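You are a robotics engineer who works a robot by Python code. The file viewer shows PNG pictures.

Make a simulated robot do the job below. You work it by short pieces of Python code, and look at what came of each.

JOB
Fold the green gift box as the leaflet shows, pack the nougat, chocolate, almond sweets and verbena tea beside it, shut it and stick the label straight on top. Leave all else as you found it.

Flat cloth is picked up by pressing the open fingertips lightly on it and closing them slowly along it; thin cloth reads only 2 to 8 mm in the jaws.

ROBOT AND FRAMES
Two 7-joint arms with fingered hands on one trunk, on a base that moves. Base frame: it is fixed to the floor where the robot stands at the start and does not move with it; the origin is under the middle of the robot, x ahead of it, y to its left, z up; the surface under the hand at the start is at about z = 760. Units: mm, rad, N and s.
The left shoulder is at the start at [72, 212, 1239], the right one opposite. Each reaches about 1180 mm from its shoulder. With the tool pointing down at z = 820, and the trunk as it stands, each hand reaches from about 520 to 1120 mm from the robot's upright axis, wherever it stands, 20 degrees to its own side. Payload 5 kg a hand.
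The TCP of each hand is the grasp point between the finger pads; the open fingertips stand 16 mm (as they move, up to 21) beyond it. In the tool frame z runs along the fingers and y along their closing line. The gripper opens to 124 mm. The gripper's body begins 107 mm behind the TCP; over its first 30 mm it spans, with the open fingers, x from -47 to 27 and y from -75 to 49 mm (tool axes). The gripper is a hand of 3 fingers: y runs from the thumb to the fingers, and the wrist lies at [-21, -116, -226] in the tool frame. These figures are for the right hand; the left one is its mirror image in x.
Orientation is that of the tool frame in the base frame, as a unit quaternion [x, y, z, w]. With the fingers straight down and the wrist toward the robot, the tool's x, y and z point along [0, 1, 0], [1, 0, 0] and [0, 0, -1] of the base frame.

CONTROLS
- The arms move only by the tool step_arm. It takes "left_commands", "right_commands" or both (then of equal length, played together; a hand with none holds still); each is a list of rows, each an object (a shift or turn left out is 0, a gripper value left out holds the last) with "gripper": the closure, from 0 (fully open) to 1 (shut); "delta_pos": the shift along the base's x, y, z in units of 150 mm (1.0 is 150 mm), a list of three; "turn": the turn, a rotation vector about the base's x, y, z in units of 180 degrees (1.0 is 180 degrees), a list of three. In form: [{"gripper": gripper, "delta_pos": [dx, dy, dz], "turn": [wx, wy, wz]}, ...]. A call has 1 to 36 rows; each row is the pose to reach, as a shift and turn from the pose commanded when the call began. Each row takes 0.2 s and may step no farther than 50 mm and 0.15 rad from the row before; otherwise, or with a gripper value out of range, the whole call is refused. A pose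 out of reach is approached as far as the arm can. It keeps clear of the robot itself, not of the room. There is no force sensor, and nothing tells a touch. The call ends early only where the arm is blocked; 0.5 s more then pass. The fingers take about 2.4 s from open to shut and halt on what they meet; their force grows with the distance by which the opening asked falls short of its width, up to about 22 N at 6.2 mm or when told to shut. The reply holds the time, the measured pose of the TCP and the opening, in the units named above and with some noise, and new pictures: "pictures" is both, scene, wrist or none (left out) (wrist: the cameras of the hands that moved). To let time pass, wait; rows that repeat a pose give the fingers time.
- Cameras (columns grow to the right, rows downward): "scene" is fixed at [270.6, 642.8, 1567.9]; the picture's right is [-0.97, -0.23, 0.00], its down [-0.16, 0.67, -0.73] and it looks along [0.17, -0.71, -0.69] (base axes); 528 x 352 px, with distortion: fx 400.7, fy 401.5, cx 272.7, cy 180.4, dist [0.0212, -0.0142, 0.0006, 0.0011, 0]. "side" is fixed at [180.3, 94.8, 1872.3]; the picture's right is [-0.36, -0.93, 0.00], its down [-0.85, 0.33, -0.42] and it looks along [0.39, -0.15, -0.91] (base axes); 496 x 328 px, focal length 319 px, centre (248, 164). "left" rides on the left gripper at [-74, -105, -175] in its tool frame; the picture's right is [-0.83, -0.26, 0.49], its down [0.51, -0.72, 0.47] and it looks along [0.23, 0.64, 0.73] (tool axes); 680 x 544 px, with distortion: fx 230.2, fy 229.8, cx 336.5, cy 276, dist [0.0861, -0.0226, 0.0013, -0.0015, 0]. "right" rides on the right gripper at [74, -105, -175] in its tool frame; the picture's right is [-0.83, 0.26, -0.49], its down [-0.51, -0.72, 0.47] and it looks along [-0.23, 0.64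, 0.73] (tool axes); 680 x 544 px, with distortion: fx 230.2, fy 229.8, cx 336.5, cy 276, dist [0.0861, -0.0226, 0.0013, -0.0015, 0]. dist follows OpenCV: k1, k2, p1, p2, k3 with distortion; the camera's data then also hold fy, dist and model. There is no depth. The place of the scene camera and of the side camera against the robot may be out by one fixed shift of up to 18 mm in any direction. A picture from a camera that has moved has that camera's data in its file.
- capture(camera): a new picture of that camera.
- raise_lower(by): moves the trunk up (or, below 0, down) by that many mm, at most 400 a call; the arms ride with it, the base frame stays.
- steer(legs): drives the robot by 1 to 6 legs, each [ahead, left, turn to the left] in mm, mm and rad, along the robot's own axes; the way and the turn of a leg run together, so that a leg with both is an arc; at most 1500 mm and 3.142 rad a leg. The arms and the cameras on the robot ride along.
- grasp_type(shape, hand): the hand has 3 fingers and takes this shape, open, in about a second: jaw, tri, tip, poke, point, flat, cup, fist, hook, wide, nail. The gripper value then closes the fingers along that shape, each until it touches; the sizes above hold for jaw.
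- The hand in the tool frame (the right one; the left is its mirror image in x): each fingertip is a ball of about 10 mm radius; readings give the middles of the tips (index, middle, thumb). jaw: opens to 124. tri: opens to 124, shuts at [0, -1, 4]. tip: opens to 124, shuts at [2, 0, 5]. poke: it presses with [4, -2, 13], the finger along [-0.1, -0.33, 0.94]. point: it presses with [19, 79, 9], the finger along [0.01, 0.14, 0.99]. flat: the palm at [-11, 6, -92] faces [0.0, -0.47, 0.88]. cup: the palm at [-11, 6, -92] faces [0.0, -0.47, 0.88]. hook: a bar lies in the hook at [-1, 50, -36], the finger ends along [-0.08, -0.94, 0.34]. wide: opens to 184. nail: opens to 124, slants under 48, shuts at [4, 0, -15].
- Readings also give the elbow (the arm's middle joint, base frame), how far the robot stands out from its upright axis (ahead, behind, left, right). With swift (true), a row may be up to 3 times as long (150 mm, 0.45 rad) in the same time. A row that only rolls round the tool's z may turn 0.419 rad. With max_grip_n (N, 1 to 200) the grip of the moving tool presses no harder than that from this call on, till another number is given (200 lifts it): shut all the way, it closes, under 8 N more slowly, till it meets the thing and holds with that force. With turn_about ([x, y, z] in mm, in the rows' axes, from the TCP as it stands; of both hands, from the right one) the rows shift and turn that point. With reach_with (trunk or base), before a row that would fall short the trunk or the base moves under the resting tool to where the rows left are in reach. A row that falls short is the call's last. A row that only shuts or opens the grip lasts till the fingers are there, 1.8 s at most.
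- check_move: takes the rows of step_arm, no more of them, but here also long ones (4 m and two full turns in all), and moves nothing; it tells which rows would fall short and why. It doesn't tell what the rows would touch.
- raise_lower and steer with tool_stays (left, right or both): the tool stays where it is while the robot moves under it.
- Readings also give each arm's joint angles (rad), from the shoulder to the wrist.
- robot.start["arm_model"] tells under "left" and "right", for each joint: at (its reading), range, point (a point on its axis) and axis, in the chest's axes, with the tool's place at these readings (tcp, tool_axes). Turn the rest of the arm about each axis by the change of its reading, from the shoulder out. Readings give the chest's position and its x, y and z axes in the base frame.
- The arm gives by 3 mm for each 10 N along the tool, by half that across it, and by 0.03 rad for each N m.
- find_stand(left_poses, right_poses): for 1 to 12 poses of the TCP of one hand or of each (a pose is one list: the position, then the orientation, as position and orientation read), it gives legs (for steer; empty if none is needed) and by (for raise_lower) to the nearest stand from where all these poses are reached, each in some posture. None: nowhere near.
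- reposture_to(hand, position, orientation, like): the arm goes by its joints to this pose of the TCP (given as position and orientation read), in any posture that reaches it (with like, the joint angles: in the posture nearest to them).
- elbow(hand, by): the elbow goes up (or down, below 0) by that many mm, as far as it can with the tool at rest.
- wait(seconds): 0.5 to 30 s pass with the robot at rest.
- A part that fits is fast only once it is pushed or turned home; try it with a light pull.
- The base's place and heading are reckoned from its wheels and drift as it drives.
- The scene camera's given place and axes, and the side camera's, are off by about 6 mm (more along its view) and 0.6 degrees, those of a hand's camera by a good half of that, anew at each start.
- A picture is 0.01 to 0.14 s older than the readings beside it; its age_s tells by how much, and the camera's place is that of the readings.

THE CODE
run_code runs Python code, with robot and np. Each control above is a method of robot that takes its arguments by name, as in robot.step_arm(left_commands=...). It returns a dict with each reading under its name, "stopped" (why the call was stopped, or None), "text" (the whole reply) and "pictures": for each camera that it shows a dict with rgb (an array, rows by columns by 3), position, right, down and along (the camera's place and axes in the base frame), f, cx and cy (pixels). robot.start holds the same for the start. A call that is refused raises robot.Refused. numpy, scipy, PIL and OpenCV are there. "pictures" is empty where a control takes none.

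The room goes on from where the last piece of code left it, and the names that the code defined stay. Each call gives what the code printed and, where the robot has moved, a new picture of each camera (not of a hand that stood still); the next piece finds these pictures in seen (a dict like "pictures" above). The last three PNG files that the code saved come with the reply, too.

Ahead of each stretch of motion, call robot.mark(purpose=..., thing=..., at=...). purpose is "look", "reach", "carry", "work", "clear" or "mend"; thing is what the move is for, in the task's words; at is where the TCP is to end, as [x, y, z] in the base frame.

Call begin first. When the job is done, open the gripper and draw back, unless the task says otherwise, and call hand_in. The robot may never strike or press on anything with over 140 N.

Request:
begin()

```text
The code runs in /workdir/runs/start0.
time: 0.0
left_position: [670.6, 473.8, 903.8]
left_orientation: [0.707, 0.707, 0.0, 0.001]
left_opening: 123.6
left_shape: jaw
left_fingertips: [[-8.0, 70.3, 3.6], [16.2, 70.7, 4.9], [0.5, -72.6, 1.7]]
left_joint angles: [0.661, 0.81, 0.113, 1.969, 0.773, -1.473, 0.211]
left_elbow: [166.2, 561.8, 926.3]
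right_position: [596.0, -72.4, 927.8]
right_orientation: [0.707, 0.708, 0.0, 0.0]
right_opening: 123.7
right_shape: jaw
right_fingertips: [[8.1, 70.8, 3.8], [-16.0, 71.6, 4.9], [0.4, -72.4, 1.5]]
right_joint angles: [0.815, 0.11, -0.377, 2.321, -0.014, -1.997, 0.386]
right_elbow: [261.3, -251.5, 803.3]
trunk travel left (down, up): [-434.0, 130.0]
robot x, y, heading: [2.6, 0.4, 0.004]
stands out: [766.0, 260.0, 650.0, 330.0]
chest position: [53.8, -0.1, 1248.7]
chest axes: [[0.8896, 0.0, -0.4566], [0.0, 1.0, 0.0], [0.4566, 0.0, 0.8896]]
at 0 s; pictures: scene, right, left, side
```

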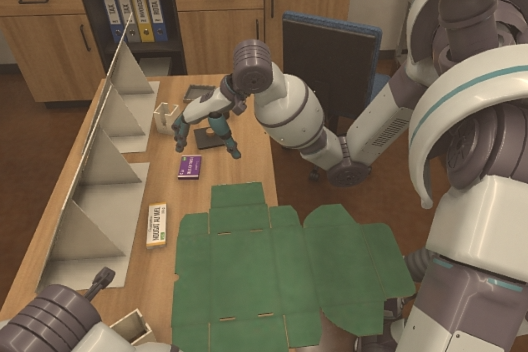

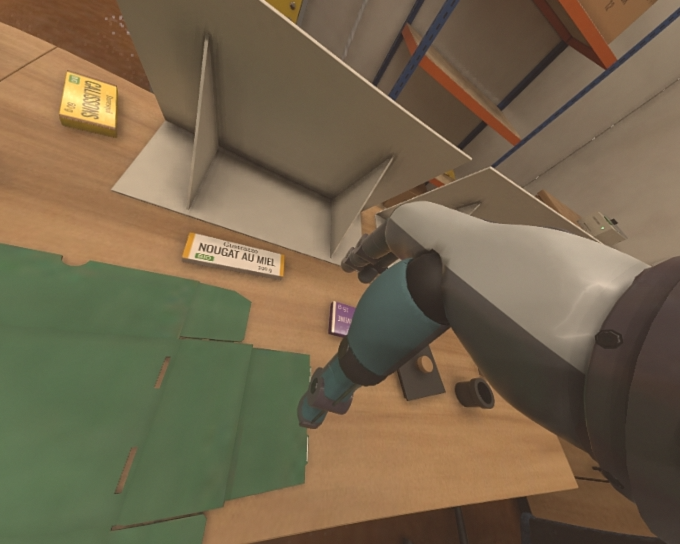

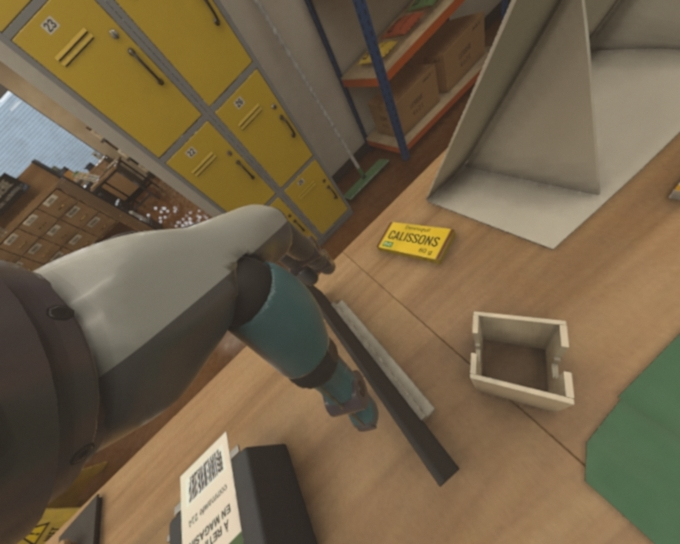

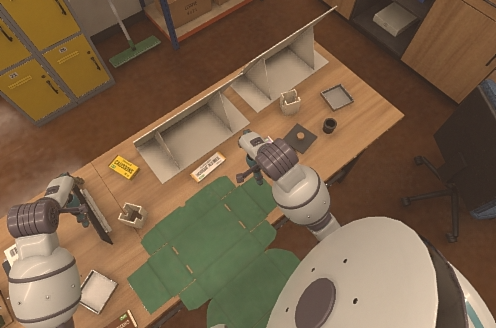

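```python
from PIL import Image
import cv2, os, json
print(os.getcwd())
print(robot.start.keys())
P=robot.start['pictures']
for k,v in P.items():
    print(k,{a:(b if a!='rgb' else b.shape) for a,b in v.items()})
    im=Image.fromarray(v['rgb']); im.save(f'raw0_{k}.png')
for k in ['scene','side','left']:
    im=Image.fromarray(P[k]['rgb']); s=3 if k!='left' else 2
    im.resize((im.width*s,im.height*s),Image.LANCZOS).save(f'big_{k}.png')
print(robot.start['arm_model'])
print([m for m in dir(robot) if not m.startswith('_')])
```

```text
/workdir/runs/start0
dict_keys(['stopped', 'text', 'time', 'left_position', 'left_orientation', 'left_opening', 'left_shape', 'left_fingertips', 'left_joint angles', 'left_elbow', 'right_position', 'right_orientation', 'right_opening', 'right_shape', 'right_fingertips', 'right_joint angles', 'right_elbow', 'trunk travel left (down, up)', 'robot x, y, heading', 'stands out', 'chest position', 'chest axes', 'pictures', 'arm_model'])
scene {'position': array([ 270.6,  642.8, 1567.9]), 'right': array([-0.9728, -0.2318,  0.    ]), 'down': array([-0.1593,  0.6686, -0.7264]), 'along': array([ 0.1684, -0.7066, -0.6873]), 'f': 400.7, 'cx': 272.7, 'cy': 180.4, 'fy': 401.5, 'dist': array([ 0.0212, -0.0142,  0.0006,  0.0011,  0.    ]), 'model': 'radial', 'age_s': 0.136, 'rgb': (352, 528, 3)}
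right {'position': array([ 4.9240e+02, -2.0000e-01,  1.1014e+03]), 'right': array([ 0.2622, -0.8302,  0.4919]), 'down': array([-0.7217, -0.5072, -0.4712]), 'along': array([ 0.6406, -0.2315, -0.7321]), 'f': 230.2, 'cx': 336.5, 'cy': 276.0, 'fy': 229.8, 'dist': array([ 0.0861, -0.0226,  0.0013, -0.0015,  0.    ]), 'model': 'radial', 'age_s': 0.135, 'rgb': (544, 680, 3)}
left {'position': array([ 564.4,  398.3, 1078.9]), 'right': array([-0.2629, -0.8307, -0.4907]), 'down': array([-0.7222,  0.5068, -0.4708]), 'along': array([ 0.6397,  0.2306, -0.7331]), 'f': 230.2, 'cx': 336.5, 'cy': 276.0, 'fy': 229.8, 'dist': array([ 0.0861, -0.0226,  0.0013, -0.0015,  0.    ]), 'model': 'radial', 'age_s': 0.115, 'rgb': (544, 680, 3)}
side {'position': array([ 180.3,   94.8, 1872.3]), 'right': array([-0.3611, -0.9325,  0.    ]), 'down': array([-0.8451,  0.3272, -0.4229]), 'along': array([ 0.3943, -0.1527, -0.9062]), 'f': 319.1, 'cx': 248.0, 'cy': 164.0, 'age_s': 0.125, 'rgb': (328, 496, 3)}
{'left': {'at': [0.66165, 0.80948, 0.11362, 1.96891, 0.7737, -1.47376, 0.21136], 'range': [[-1.15192, 2.96706], [-0.40143, 2.56563], [-2.56563, 2.56563], [0.03491, 2.51327], [-2.86234, 2.86234], [-2.00713, 2.00713], [-3.00197, 3.00197]], 'point': [[20.0, 127.9, 0.0], [20.0, 211.7, 0.0], [80.8, 315.6, -78.1], [249.1, 560.9, -236.1], [345.7, 556.4, -127.0], [499.3, 493.8, 123.3], [548.8, 493.8, 99.3]], 'axis': [[0.0, -1.0, 0.0], [0.7889, 0.0, 0.6145], [-0.4239, -0.7239, 0.5443], [0.5314, -0.6854, -0.4978], [-0.5117, 0.2086, -0.8335], [-0.0916, -0.9778, -0.1885], [-0.8999, 0.0002, 0.4362]], 'slides': [False, False, False, False, False, False, False], 'tcp': [705.2, 472.4, -24.5], 'tool_axes': [[0.0, 1.0, -0.0003], [0.8899, 0.0001, 0.4562], [0.4562, -0.0003, -0.8899]]}, 'right': {'at': [0.81472, 0.10978, -0.37629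, 2.32059, -0.01466, -1.99735, 0.38502], 'range': [[-1.15192, 2.96706], [-0.40143, 2.56563], [-2.56563, 2.56563], [0.03491, 2.51327], [-2.86234, 2.86234], [-2.00713, 2.00713], [-3.00197, 3.00197]], 'point': [[20.0, -128.0, 0.0], [20.0, -211.7, 0.0], [123.8, -227.4, -97.9], [389.9, -251.0, -302.9], [424.6, -196.6, -172.2], [423.3, -94.0, 110.0], [472.8, -94.0, 86.0]], 'axis': [[0.0, -1.0, 0.0], [-0.6861, 0.0, -0.7275], [0.7232, -0.1095, -0.6819], [0.178, -0.9245, 0.3372], [-0.0044, 0.3419, 0.9397], [0.1636, -0.9268, 0.338], [0.9, -0.0001, -0.4359]], 'slides': [False, False, False, False, False, False, False], 'tcp': [629.3, -72.6, -37.8], 'tool_axes': [[0.0002, 1.0, 0.0001], [0.8898, -0.0002, 0.4564], [0.4564, 0.0, -0.8898]]}}
['Refused', 'start']
at 0 s; pictures: big_scene.png, big_side.png, big_left.png
```

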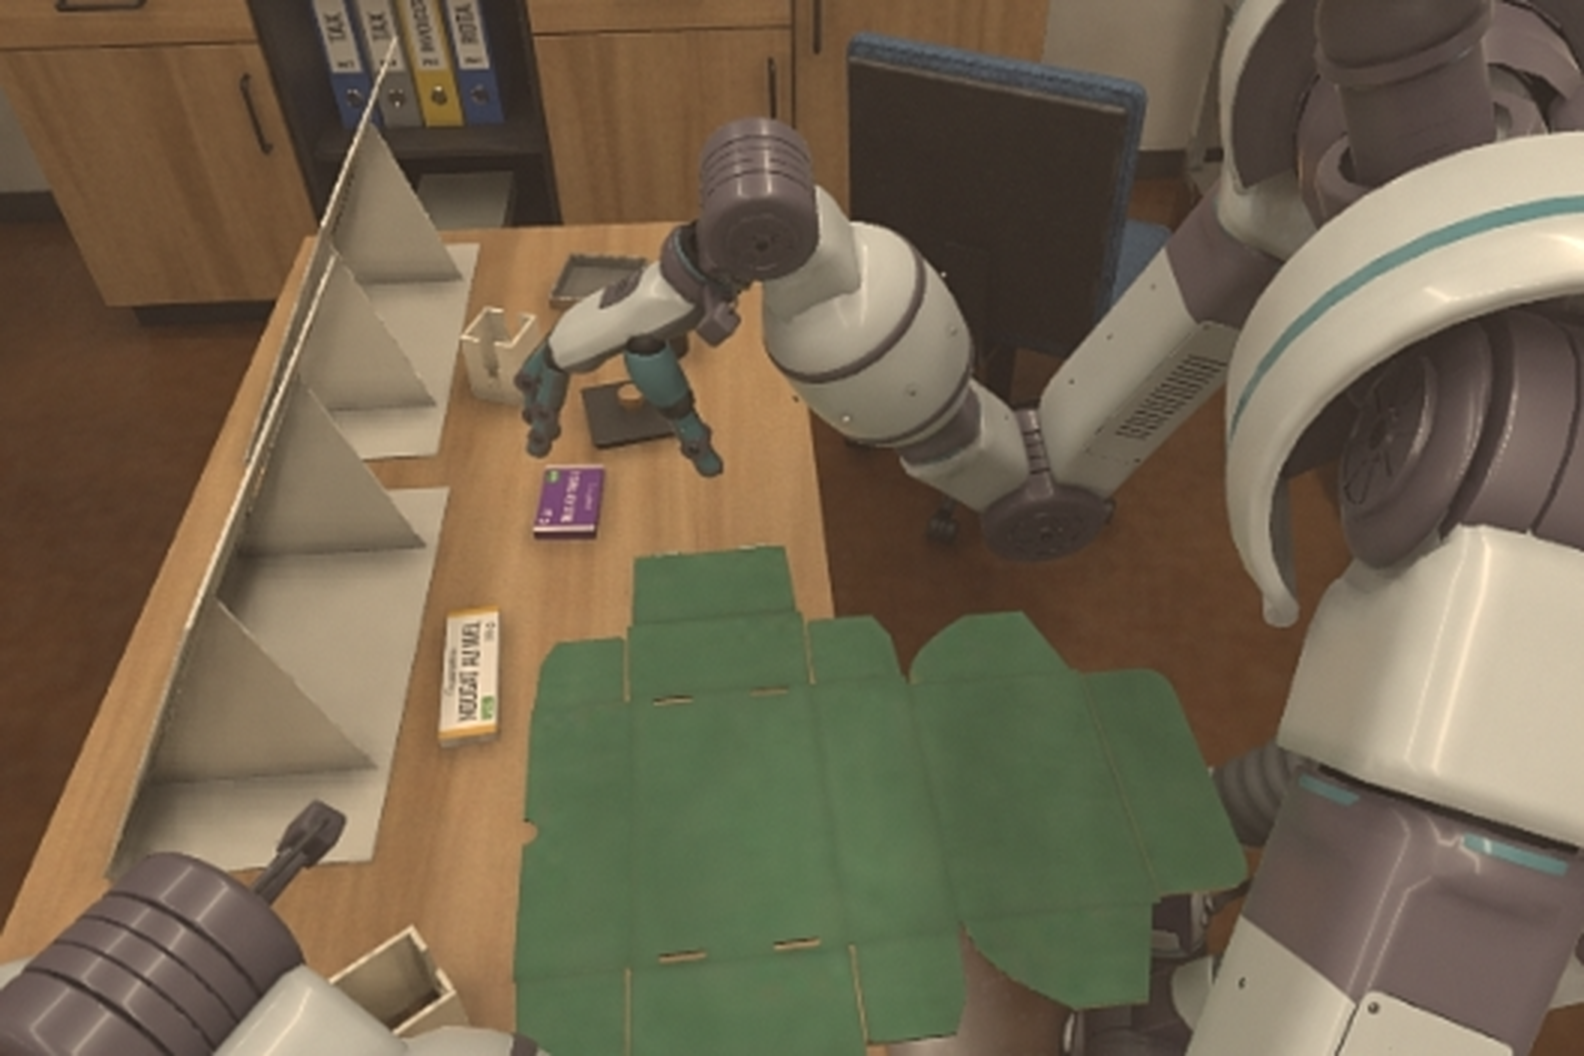

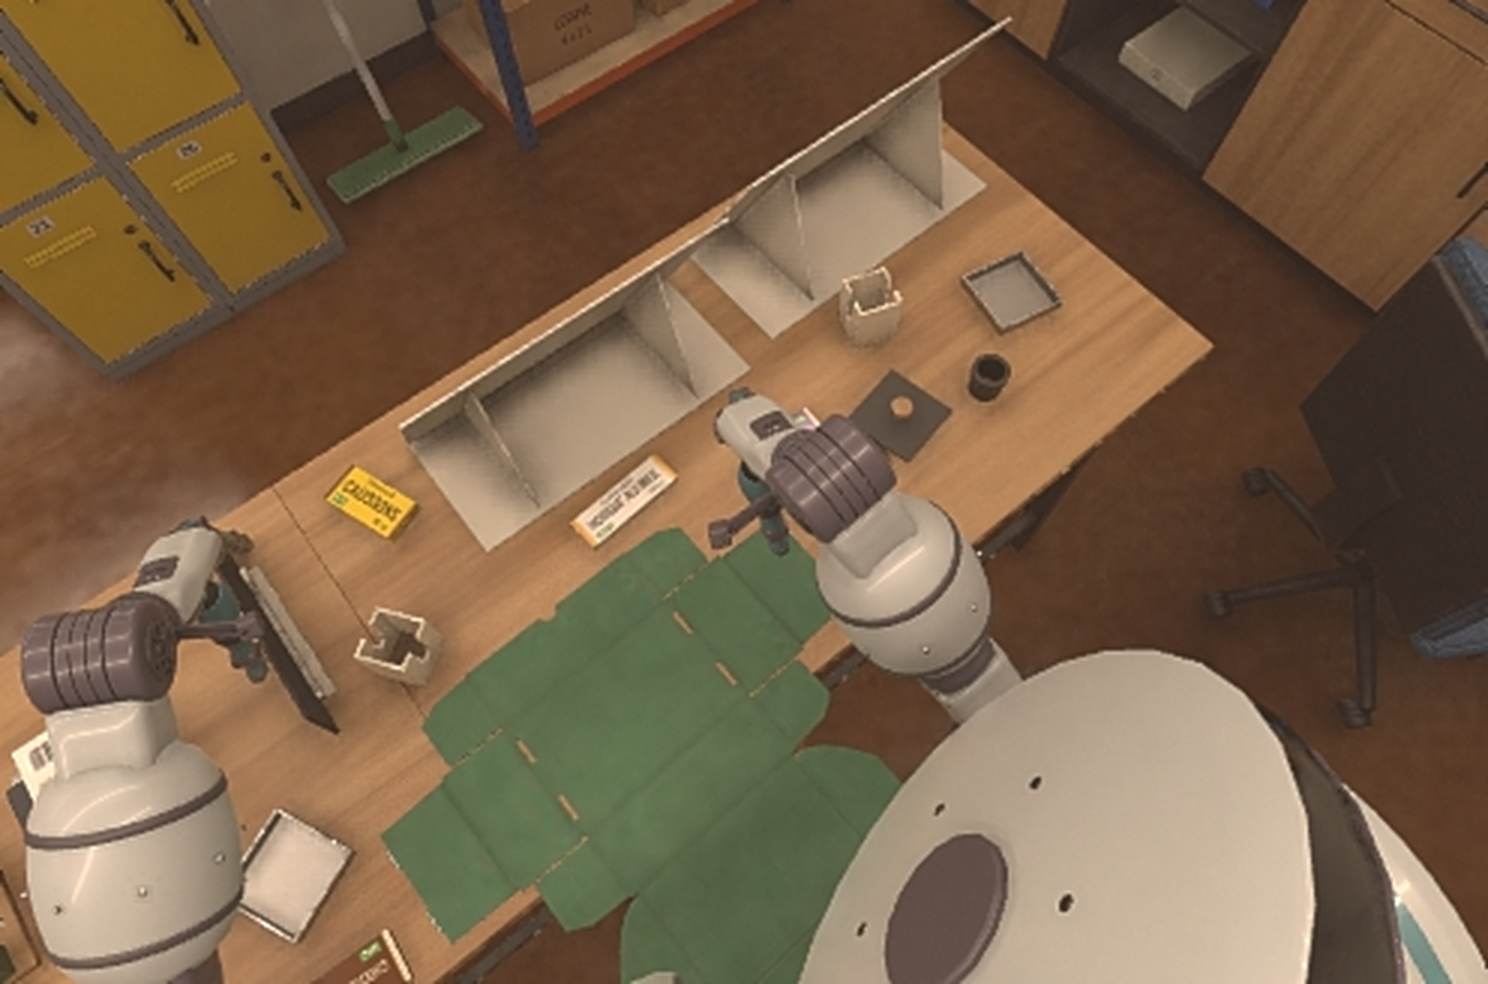

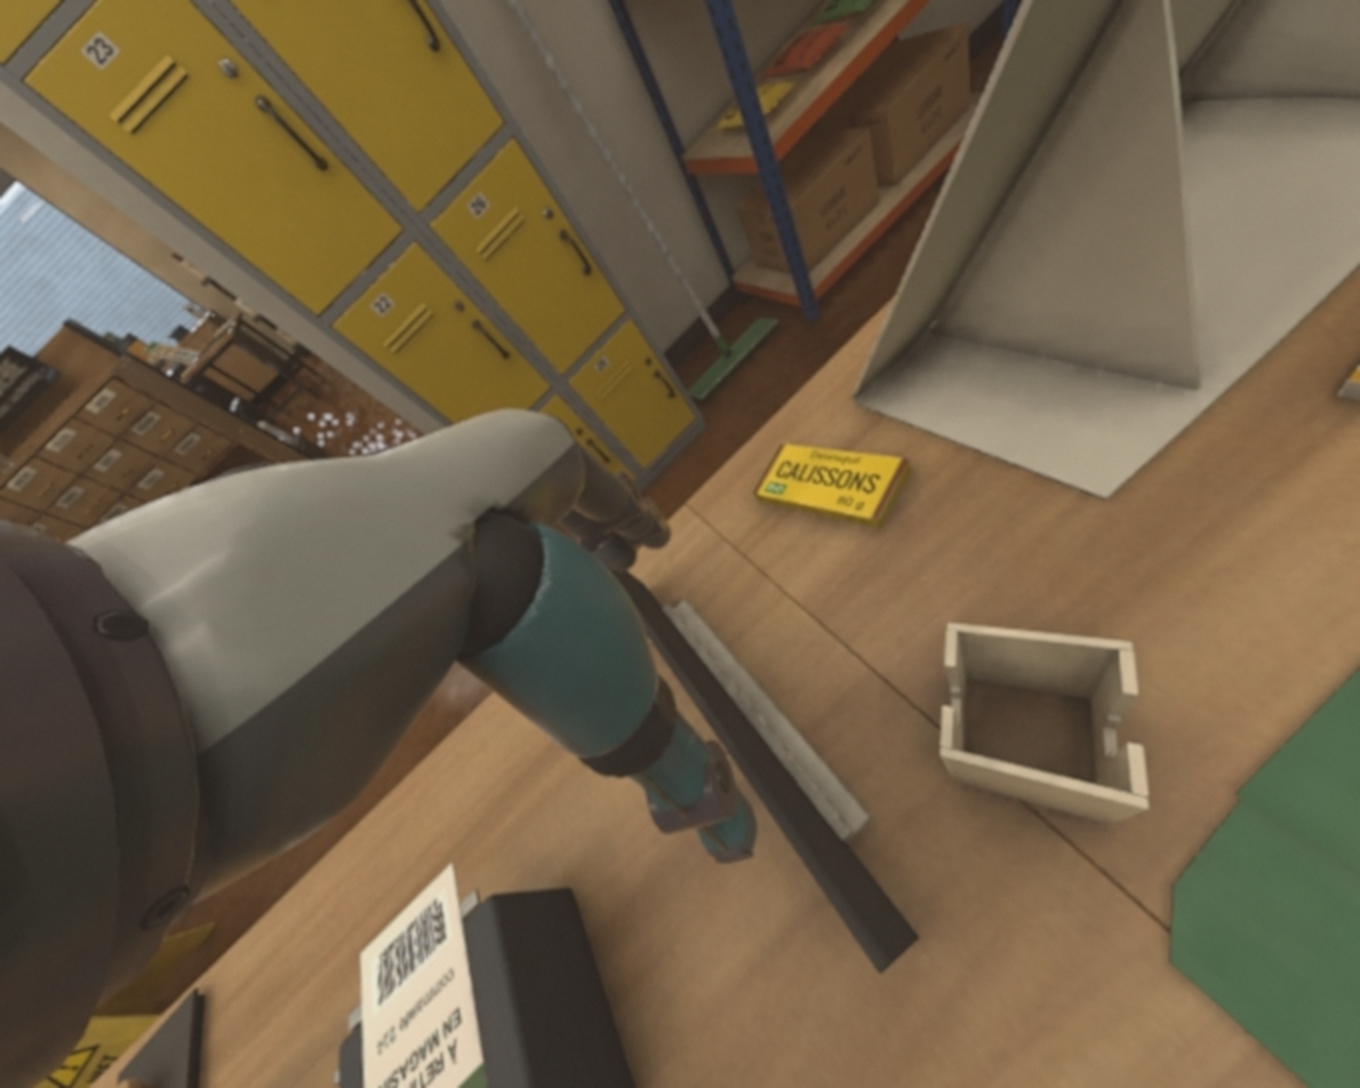

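```python
from scipy.spatial.transform import Rotation as Rot
def proj(c,X):
    X=np.asarray(X,float); d=X-np.array(c['position'])
    x=d@np.array(c['right']); y=d@np.array(c['down']); z=d@np.array(c['along'])
    z=np.where(z<1e-3,np.nan,z)
    x=x/z;y=y/z
    if c.get('dist') is not None:
        k1,k2,p1,p2,k3=c['dist']; r2=x*x+y*y
        rad=1+k1*r2+k2*r2*r2+k3*r2**3
        xd=x*rad+2*p1*x*y+p2*(r2+2*x*x); yd=y*rad+p1*(r2+2*y*y)+2*p2*x*y
        bad=r2>4.2
        x=np.where(bad,np.nan,xd);y=np.where(bad,np.nan,yd)
    return np.stack([c['f']*x+c['cx'],c.get('fy',c['f'])*y+c['cy']],-1)
def ray(c,uv):
    u,v=uv
    K=np.array([[c['f'],0,c['cx']],[0,c.get('fy',c['f']),c['cy']],[0,0,1]])
    D=np.array(c['dist'],float) if c.get('dist') is not None else np.zeros(5)
    p=cv2.undistortPointsIter(np.array([[[u,v]]],float),K,D,None,None,(cv2.TERM_CRITERIA_COUNT|cv2.TERM_CRITERIA_EPS,100,1e-9))[0,0]
    d=p[0]*np.array(c['right'])+p[1]*np.array(c['down'])+np.array(c['along'])
    return np.array(c['position'],float),d/np.linalg.norm(d)
def onz(c,uv,z=760):
    o,d=ray(c,uv); return o+d*(z-o[2])/d[2]
def tri(*obs):
    A=np.zeros((3,3));b=np.zeros(3);R=[]
    for c,uv in obs:
        o,d=ray(c,uv);M=np.eye(3)-np.outer(d,d);A+=M;b+=M@o;R.append((o,M))
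    X=np.linalg.solve(A,b)
    return X,[round(float(np.linalg.norm(M@(X-o))),1) for o,M in R]
def ortho(c,x0,x1,y0,y1,z=760,s=1.0,grid=100):
    # image: up = +x, right = -y
    xs=np.arange(x1,x0,-1/s); ys=np.arange(y1,y0,-1/s)
    Xg,Yg=np.meshgrid(xs,ys,indexing='ij')
    uv=proj(c,np.stack([Xg,Yg,np.full_like(Xg,z)],-1)); uv=np.nan_to_num(uv,nan=-10).astype(np.float32)
    im=cv2.remap(c['rgb'],uv[...,0],uv[...,1],cv2.INTER_CUBIC)
    im=np.ascontiguousarray(im)
    if grid:
        ov=im.copy()
        for x in range(int(np.ceil(x0/grid))*grid,int(x1)+1,grid):
            r=int(round((x1-x)*s)); cv2.line(ov,(0,r),(im.shape[1],r),(0,255,255),1); cv2.putText(im,str(x),(2,r-2),0,0.45,(255,255,255),1);cv2.putText(ov,str(x),(2,r-2),0,0.45,(255,255,255),1)
        for y in range(int(np.ceil(y0/grid))*grid,int(y1)+1,grid):
            q=int(round((y1-y)*s)); cv2.line(ov,(q,0),(q,im.shape[0]),(0,255,255),1); cv2.putText(im,str(y),(q+2,12),0,0.45,(255,255,255),1);cv2.putText(ov,str(y),(q+2,12),0,0.45,(255,255,255),1)
        im=cv2.addWeighted(im,0.7,ov,0.3,0)
    return im
def save(im,name): Image.fromarray(im).save(name)
def crop(c,u0,v0,u1,v1,s=4,name='crop.png',grid=0):
    im=c['rgb'] if isinstance(c,dict) else c
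    a=Image.fromarray(im[v0:v1,u0:u1]); a=np.array(a.resize((int(a.width*s),int(a.height*s)),Image.LANCZOS))
    if grid:
        ov=a.copy()
        for u in range(-(-u0//grid)*grid,u1,grid):
            q=int((u-u0+0.5)*s); cv2.line(ov,(q,0),(q,a.shape[0]),(0,255,255),1); cv2.putText(a,str(u),(q+2,12),0,0.45,(255,255,255),1);cv2.putText(ov,str(u),(q+2,12),0,0.45,(255,255,255),1)
        for v in range(-(-v0//grid)*grid,v1,grid):
            q=int((v-v0+0.5)*s); cv2.line(ov,(0,q),(a.shape[1],q),(0,255,255),1); cv2.putText(a,str(v),(2,q-2),0,0.45,(255,255,255),1);cv2.putText(ov,str(v),(2,q-2),0,0.45,(255,255,255),1)
        a=cv2.addWeighted(a,0.75,ov,0.25,0)
    if name: save(a,name)
    return a
P0=P
save(ortho(P['side'],100,1150,-700,900,s=1),'o_side.png')
save(ortho(P['scene'],100,1150,-700,900,s=1),'o_scene.png')
save(ortho(P['left'],100,1150,-300,1100,s=1),'o_left.png')
```

```text
at 0 s; pictures: o_side.png, o_scene.png, o_left.png
```

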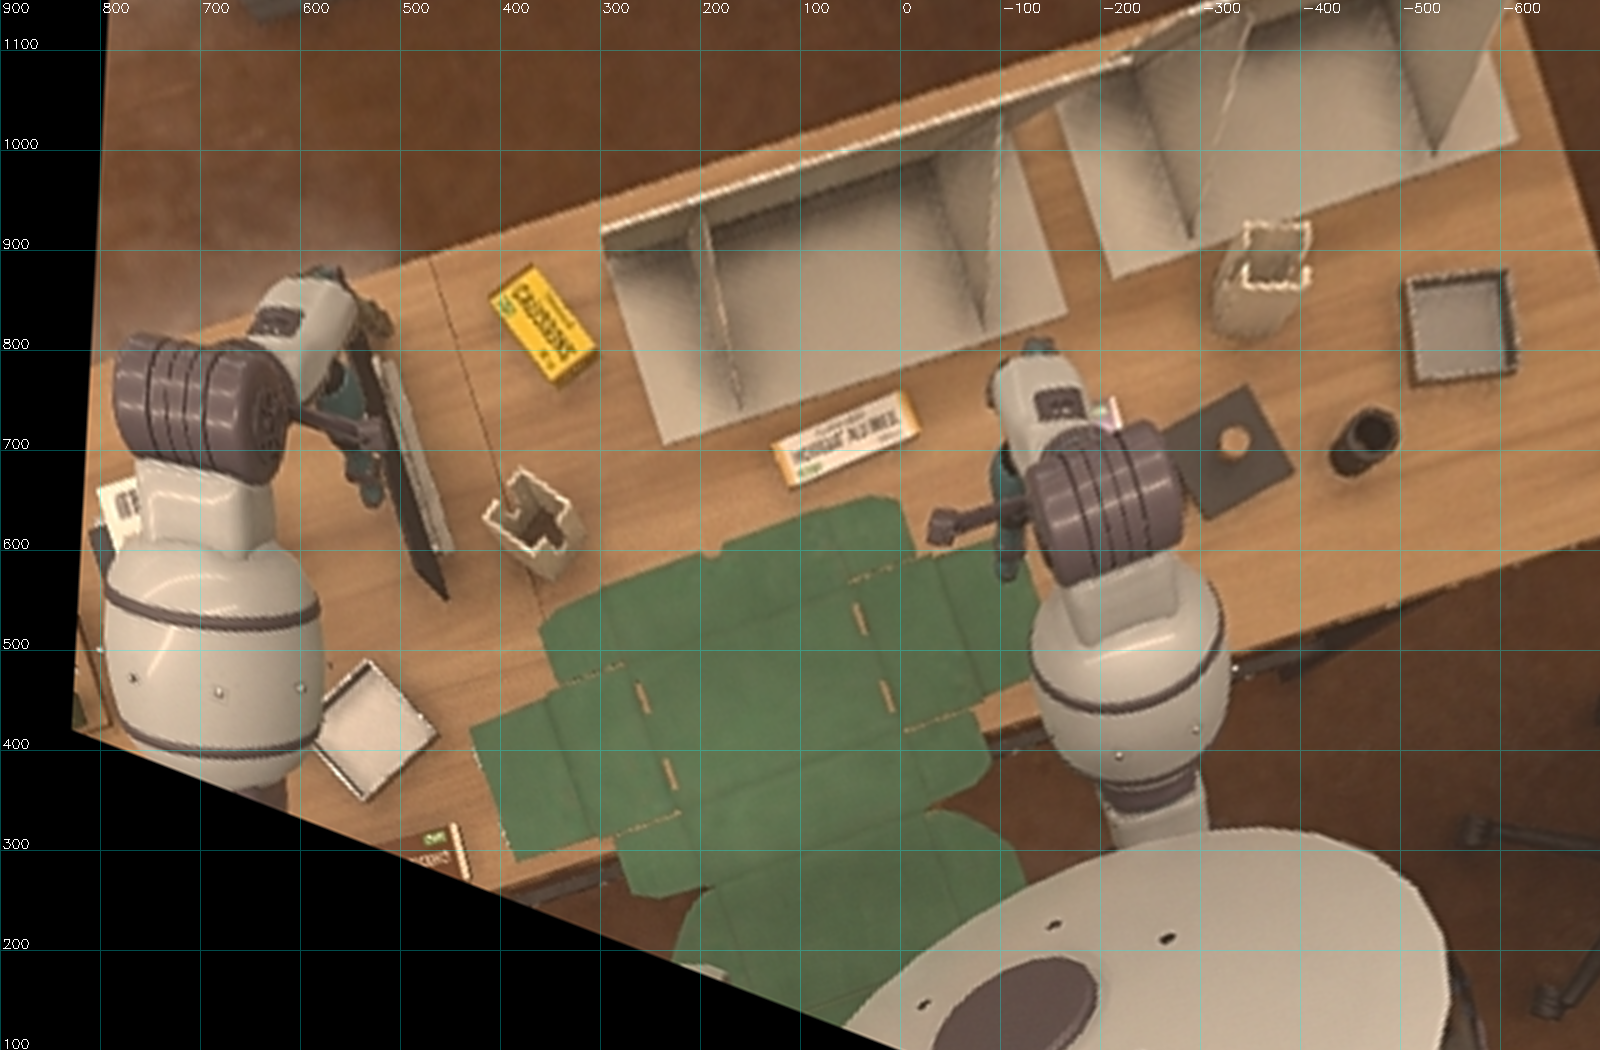

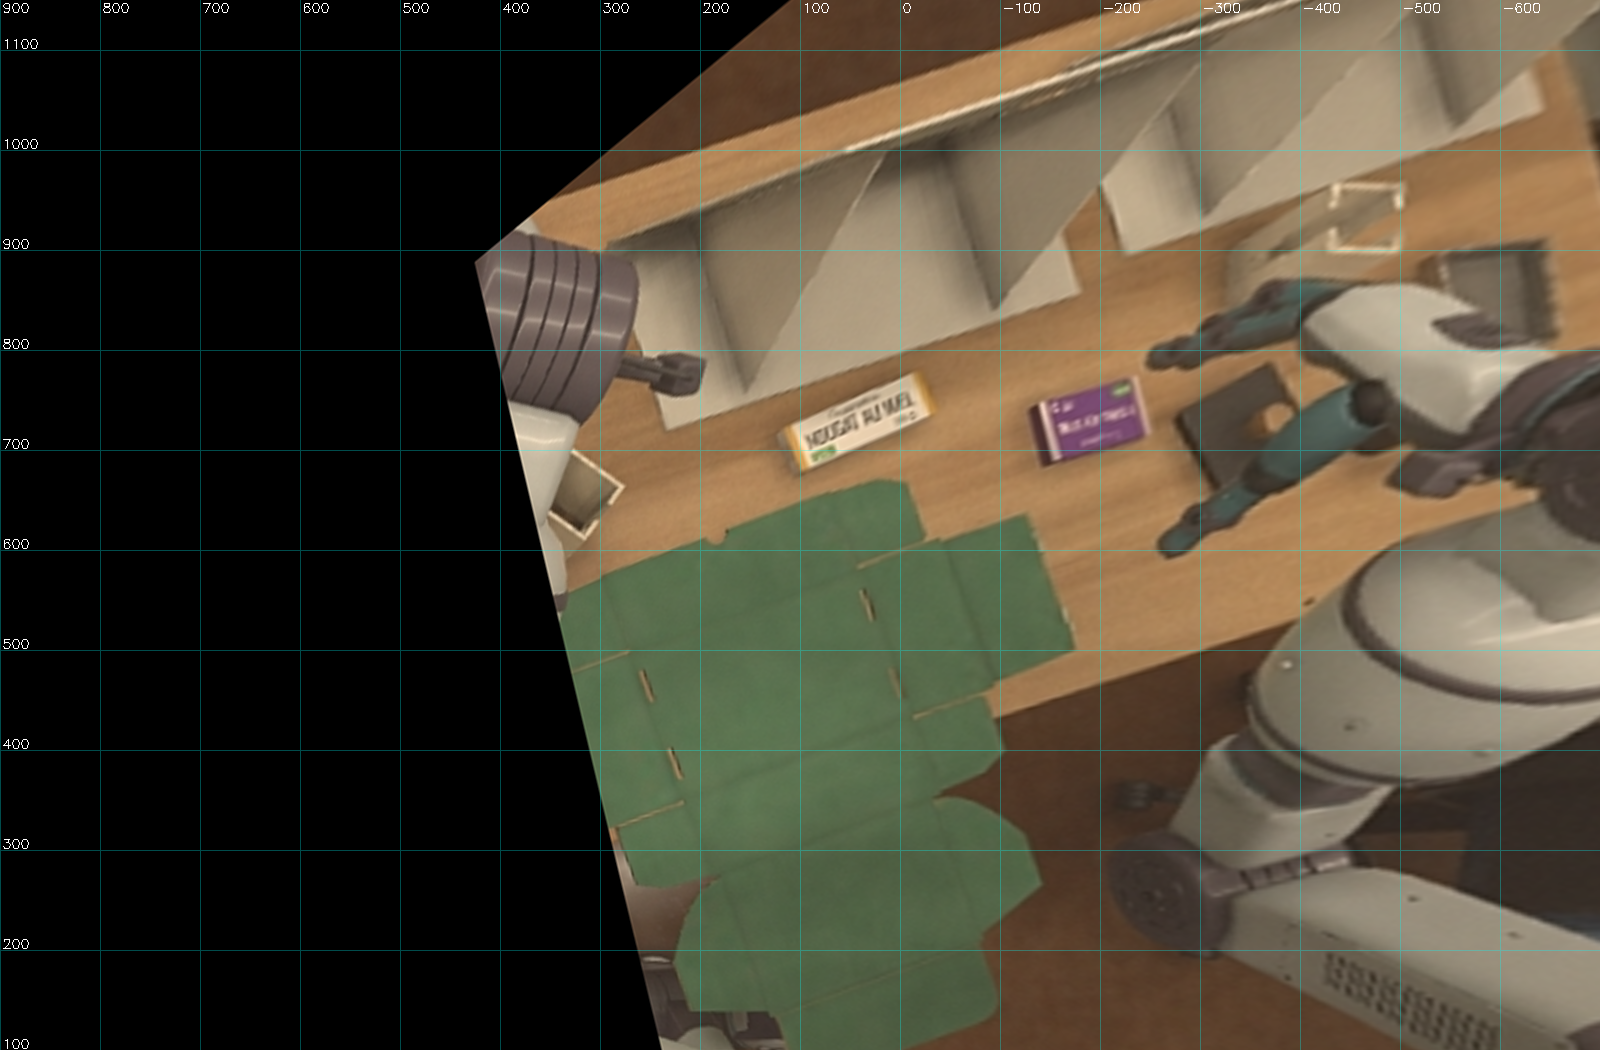

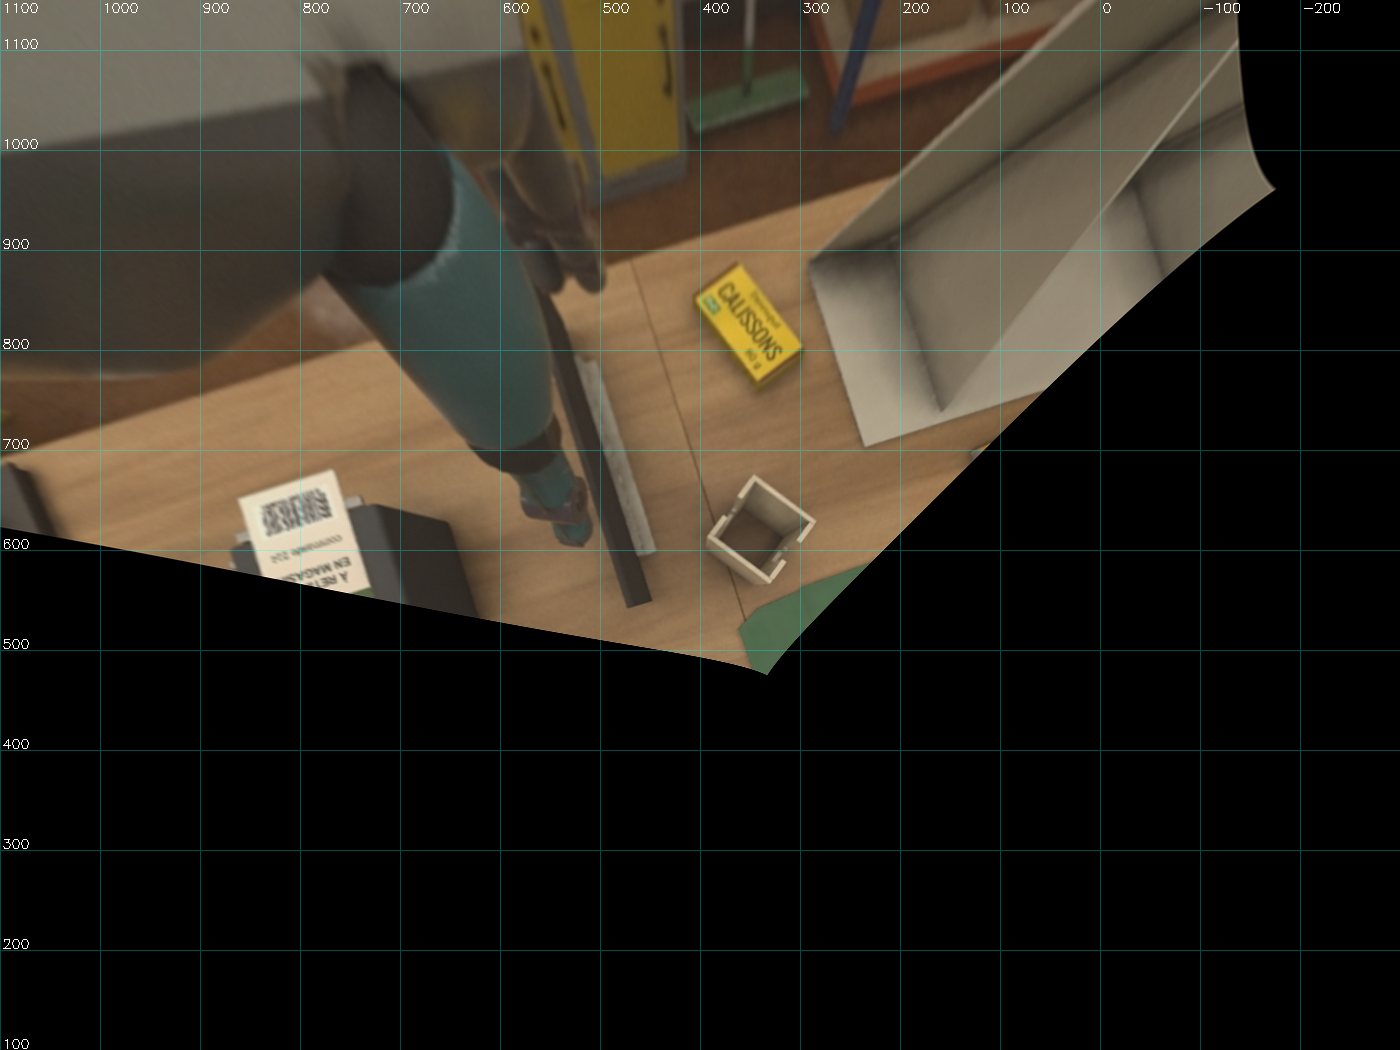

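```python
import time
def cap(name,n=1):
    acc=None
    for i in range(n):
        r=robot.capture(camera=name); c=r['pictures'][name]
        acc=c['rgb'].astype(float) if acc is None else acc+c['rgb']
    c=dict(c); c['rgb']=np.clip(acc/n+0.5,0,255).astype(np.uint8); return c
t=time.time()
A0={k:cap(k,4) for k in ['scene','side','right','left']}
print(time.time()-t)
for k in A0: print(k,A0[k]['position'],A0[k]['along'])
crop(A0['scene'],160,170,430,352,5,'c1.png',grid=20)
crop(A0['side'],60,160,310,328,6,'c2.png',grid=20)
crop(A0['right'],0,220,340,544,4,'c3.png',grid=20)
```

```text
6.424387693405151
scene [ 270.6  642.8 1567.9] [ 0.1684 -0.7066 -0.6873]
side [ 180.3   94.8 1872.3] [ 0.3943 -0.1527 -0.9062]
right [ 4.9240e+02 -2.0000e-01  1.1014e+03] [ 0.6406 -0.2315 -0.7321]
left [ 564.4  398.3 1078.9] [ 0.6397  0.2306 -0.7331]
at 0 s; pictures: c1.png, c2.png, c3.png
```

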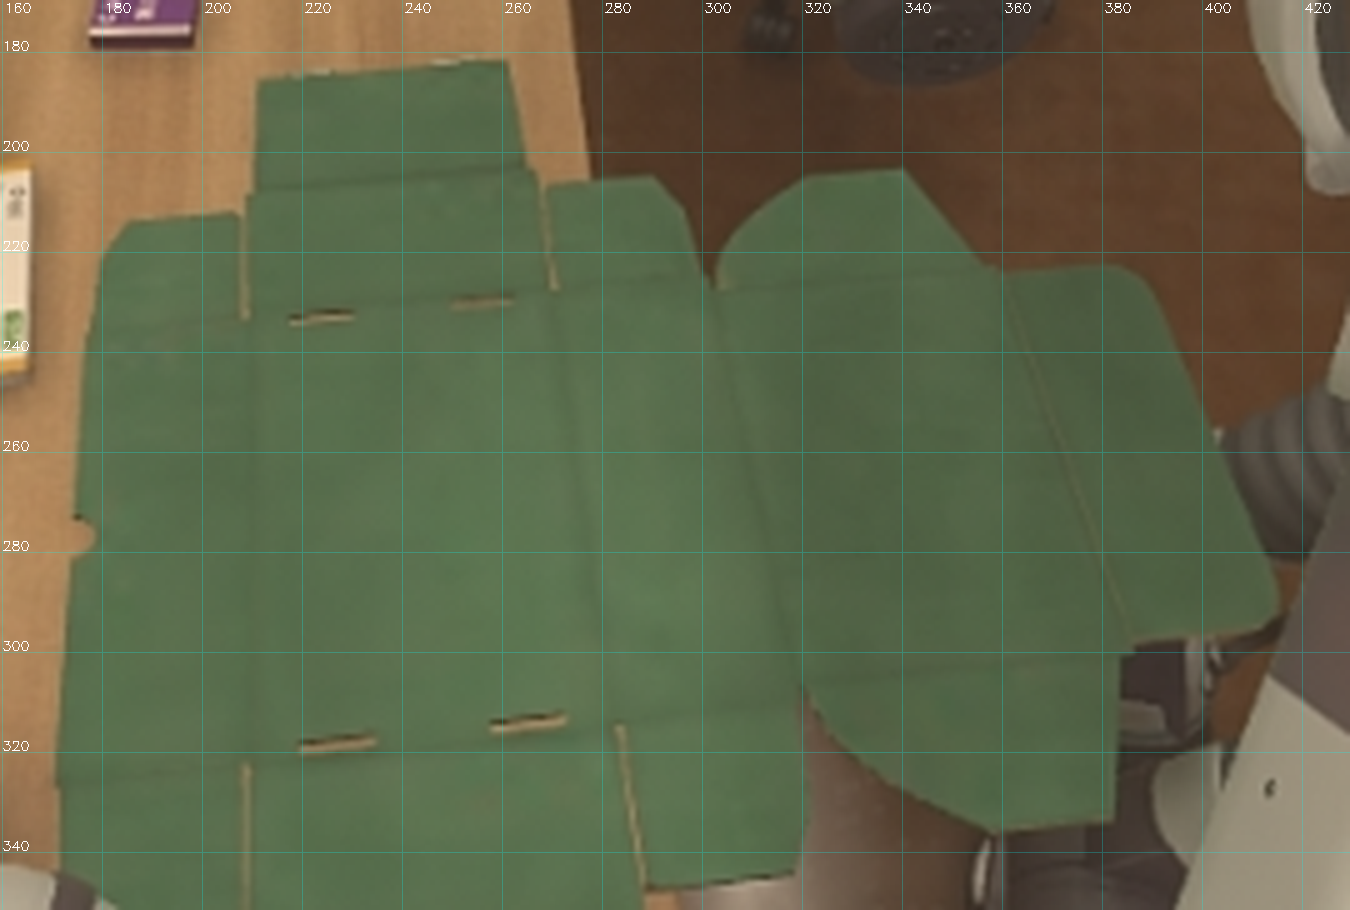

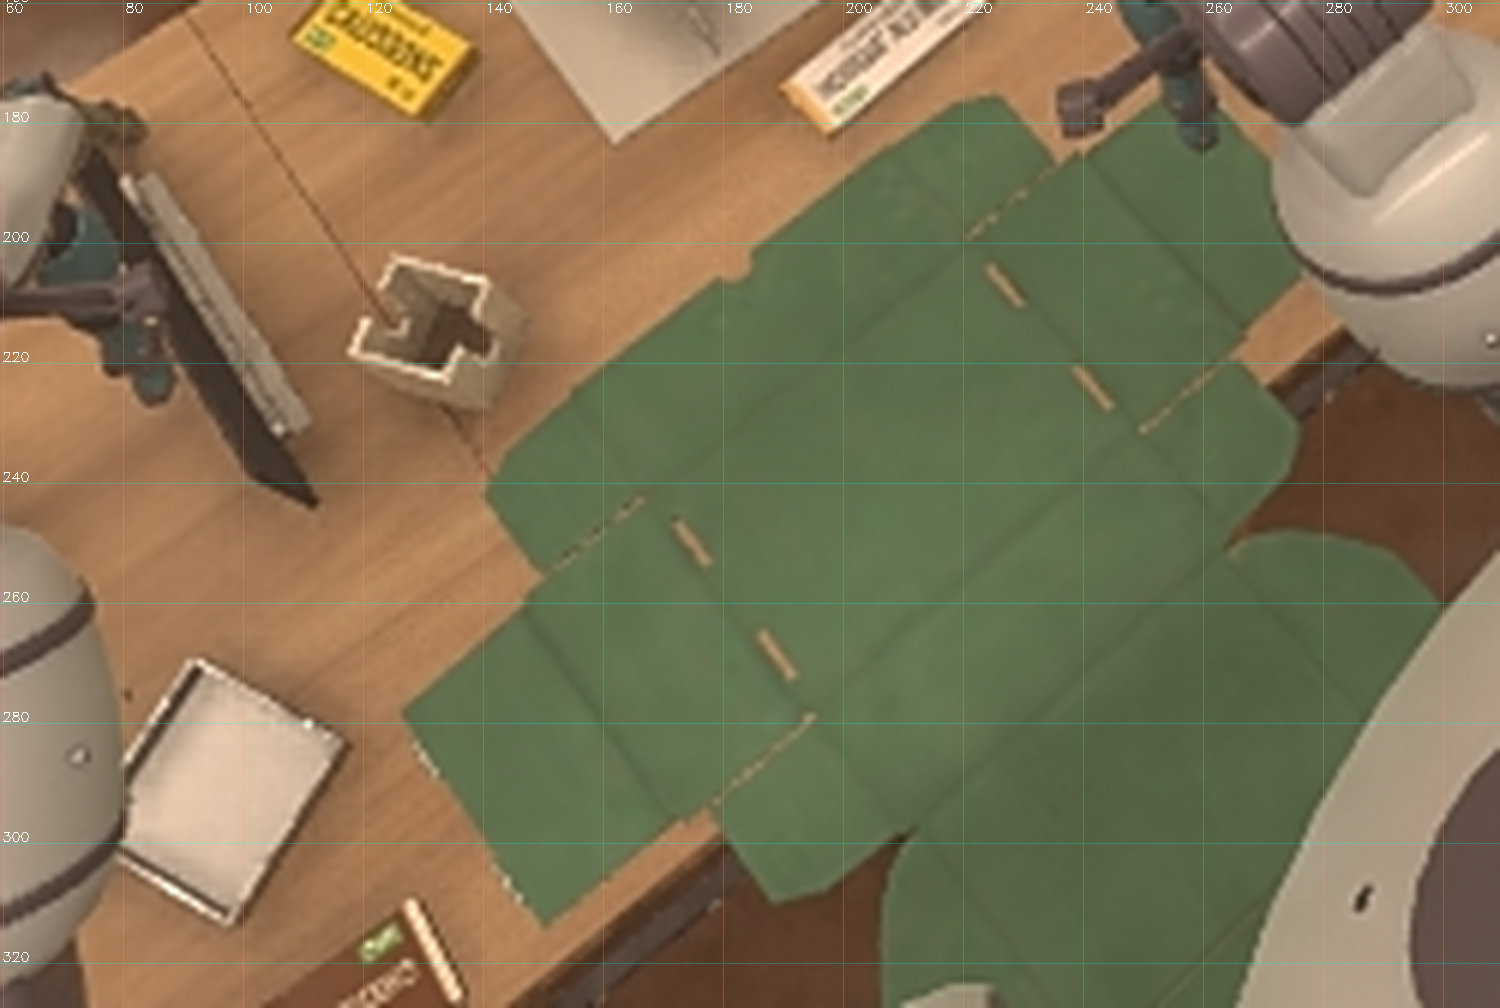

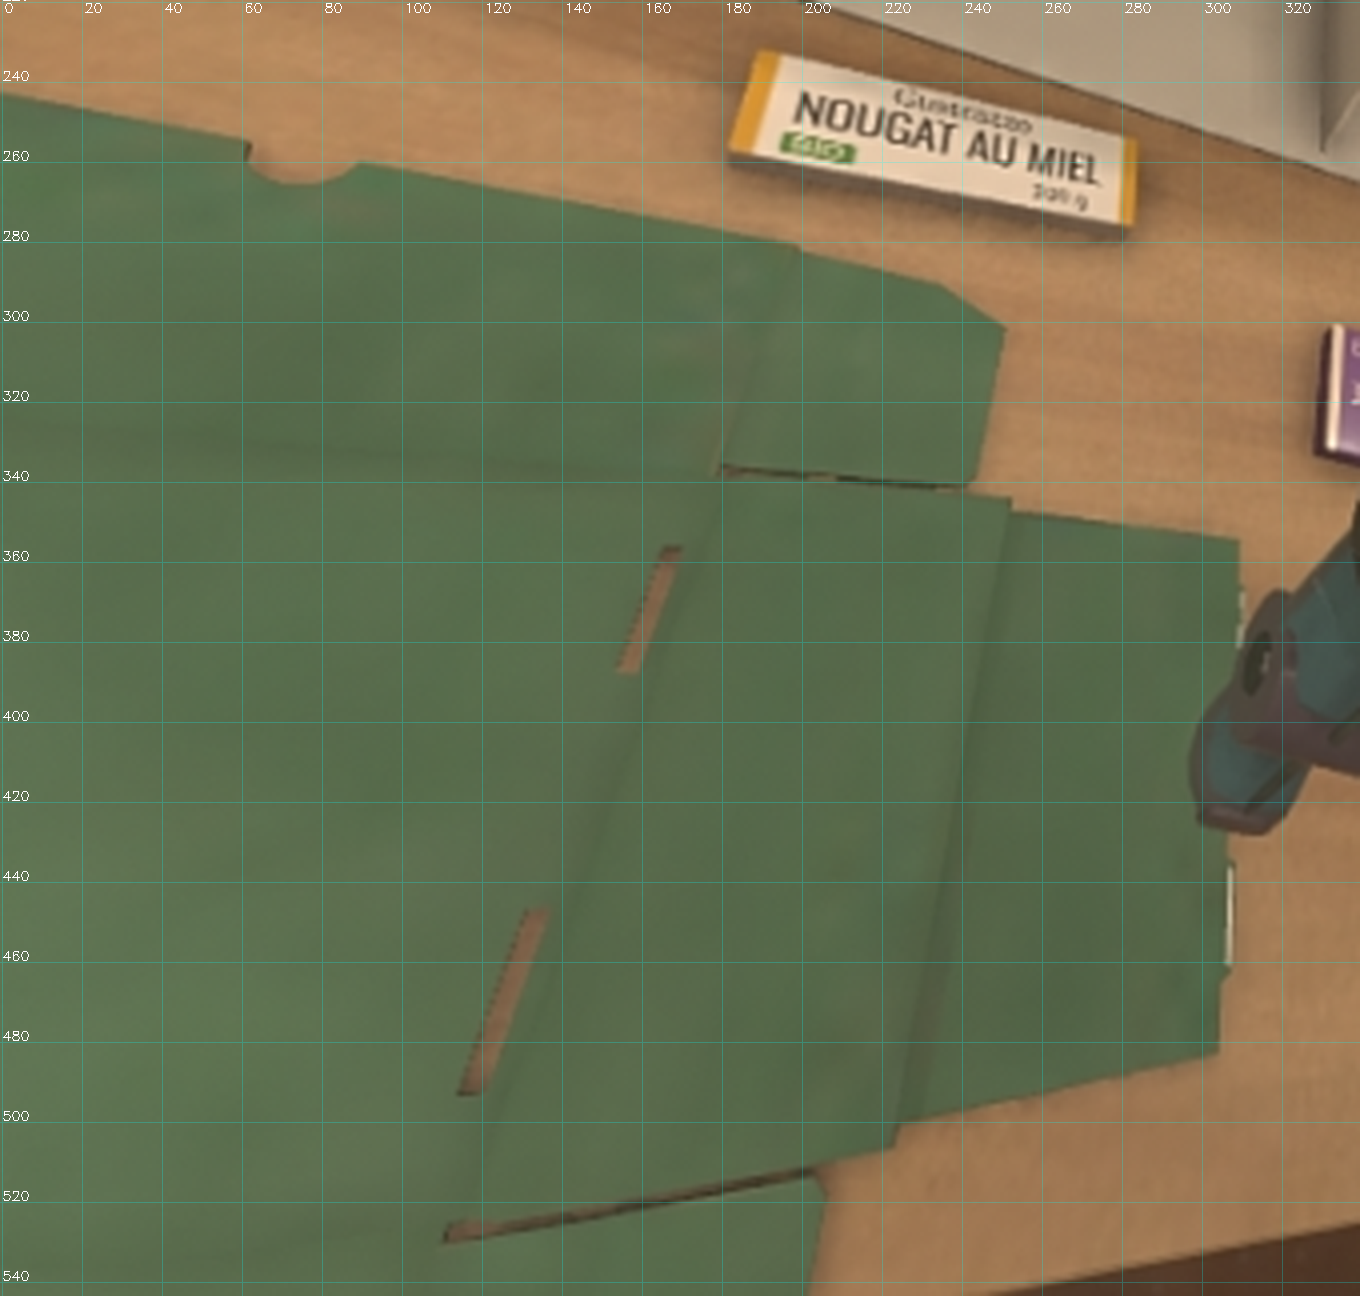

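```python
np.set_printoptions(precision=1,suppress=True,linewidth=160)
def cp(u0,v0,s): return lambda a,b:(u0+a/s-0.5,v0+b/s-0.5)
sc=cp(160,170,5); sd=cp(60,160,6); rt=cp(0,220,4)
pts={
 'slotR_far_end':dict(scene=sc(290,320),side=sd(989,265),right=rt(672,547)),
 'slotR_far_in':dict(scene=sc(353,315),side=sd(1021,304),right=rt(628,673)),
 'slotR_near_in':dict(scene=sc(452,305),side=sd(1076,367),right=rt(538,908)),
 'slotR_near_end':dict(scene=sc(513,300),side=sd(1111,408),right=rt(468,1095)),
 'cutR_far':dict(scene=sc(245,320),side=sd(968,238),right=rt(716,470)),
 'cutR_near':dict(scene=sc(555,291),side=sd(1140,432),right=rt(444,1234)),
 'cutL_far':dict(scene=sc(247,764),side=sd(645,497)),
 'cutL_near':dict(scene=sc(620,726),side=sd(815,715)),
 'slotL_far_end':dict(scene=sc(298,748),side=sd(676,519)),
 'slotL_near_end':dict(scene=sc(566,718),side=sd(794,679)),
 'notchL':dict(scene=sc(74,559),side=sd(722,277),right=rt(250,142)),
 'notchR':dict(scene=sc(76,516),side=sd(752,250),right=rt(360,161)),
 'earFR_tip':dict(scene=sc(130,221),side=sd(1000,95),right=rt(1007,327)),
 'innerR_far':dict(scene=sc(258,80),right=rt(1240,540)),
 'innerR_near':dict(scene=sc(508,60),right=rt(1219,1052)),
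 'outerR_near':dict(scene=sc(536,169),side=sd(1247,338),right=rt(894,1147)),
 'outerR_far':dict(scene=sc(247,195),side=sd(1078,152),right=rt(1011,498)),
}
for k,o in pts.items():
    print(k, {c:onz(A0[c],uv,762)[:2] for c,uv in o.items()}, tri(*[(A0[c],uv) for c,uv in o.items()]))
```

```text
slotR_far_end {'scene': array([560. ,  39.6]), 'side': array([546.3,  45.2]), 'right': array([552. ,  49.7])} (array([550.2,  47.2, 771.1]), [6.3, 6.7, 1.2])
slotR_far_in {'scene': array([529.6,  29. ]), 'side': array([516.3,  35.4]), 'right': array([522.1,  38.4])} (array([520.7,  36.6, 770.5]), [5.9, 6.7, 1.1])
slotR_near_in {'scene': array([481.8,  10.8]), 'side': array([468.4,  18.1]), 'right': array([475.7,  22.5])} (array([473.9,  19.9, 771.1]), [5.4, 7.7, 3.0])
slotR_near_end {'scene': array([452. ,   0.3]), 'side': array([438. ,   7.5]), 'right': array([445.4,  12.2])} (array([444.2,   9.5, 770.6]), [5.8, 8.1, 3.3])
cutR_far {'scene': array([582.5,  44.9]), 'side': array([567.1,  51.4]), 'right': array([574.3,  53.7])} (array([572. ,  52.2, 770. ]), [6.9, 7.3, 0.4])
cutR_near {'scene': array([432.2, -10.6]), 'side': array([418.8,  -3.2]), 'right': array([426.2,   1. ])} (array([425.1,  -1.5, 769.8]), [5.7, 7.9, 3.5])
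cutL_far {'scene': array([498.6, 271.8]), 'side': array([486.5, 275.4])} (array([491.1, 274.9, 767.3]), [5.8, 5.8])
cutL_near {'scene': array([348. , 218.2]), 'side': array([337.9, 219.4])} (array([342.9, 219.1, 762.4]), [5.0, 5.0])
slotL_far_end {'scene': array([479.9, 260. ]), 'side': array([468. , 262.2])} (array([473.2, 262. , 764.8]), [5.8, 5.8])
slotL_near_end {'scene': array([371.5, 220. ]), 'side': array([360.1, 224.7])} (array([365. , 223.8, 767.7]), [5.7, 5.7])
notchL {'scene': array([610.8, 195.9]), 'side': array([597.3, 197.8]), 'right': array([605.7, 200.7])} (array([603.3, 198.4, 765.3]), [5.6, 6.8, 1.2])
notchR {'scene': array([619.3, 174.1]), 'side': array([607.2, 176.1]), 'right': array([613.5, 180.7])} (array([611.3, 177.3, 767. ]), [5.4, 5.8, 0.7])
earFR_tip {'scene': array([666.1,  -4.9]), 'side': array([649.1,   1.7]), 'right': array([656.9,   5.7])} (array([652.8,   4.3, 771.7]), [7.7, 7.4, 1.3])
innerR_far {'scene': array([ 636.1, -123.7]), 'right': array([ 623.7, -110. ])} (array([ 621.4, -103.5,  782.1]), [5.2, 5.2])
innerR_near {'scene': array([ 499.9, -173.4]), 'right': array([ 490. , -157.1])} (array([ 490.7, -142.6,  792.8]), [0.6, 0.6])
outerR_near {'scene': array([462.9, -92.6]), 'side': array([448.1, -82.9]), 'right': array([455., -79.])} (array([454. , -79.8, 772.1]), [6.5, 8.3, 3.7])
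outerR_far {'scene': array([611.4, -37.3]), 'side': array([595.4, -30.7]), 'right': array([601.9, -26.4])} (array([599.1, -27.4, 772. ]), [7.5, 7.4, 1.8])
at 0 s; pictures: none, as the robot has not moved
```

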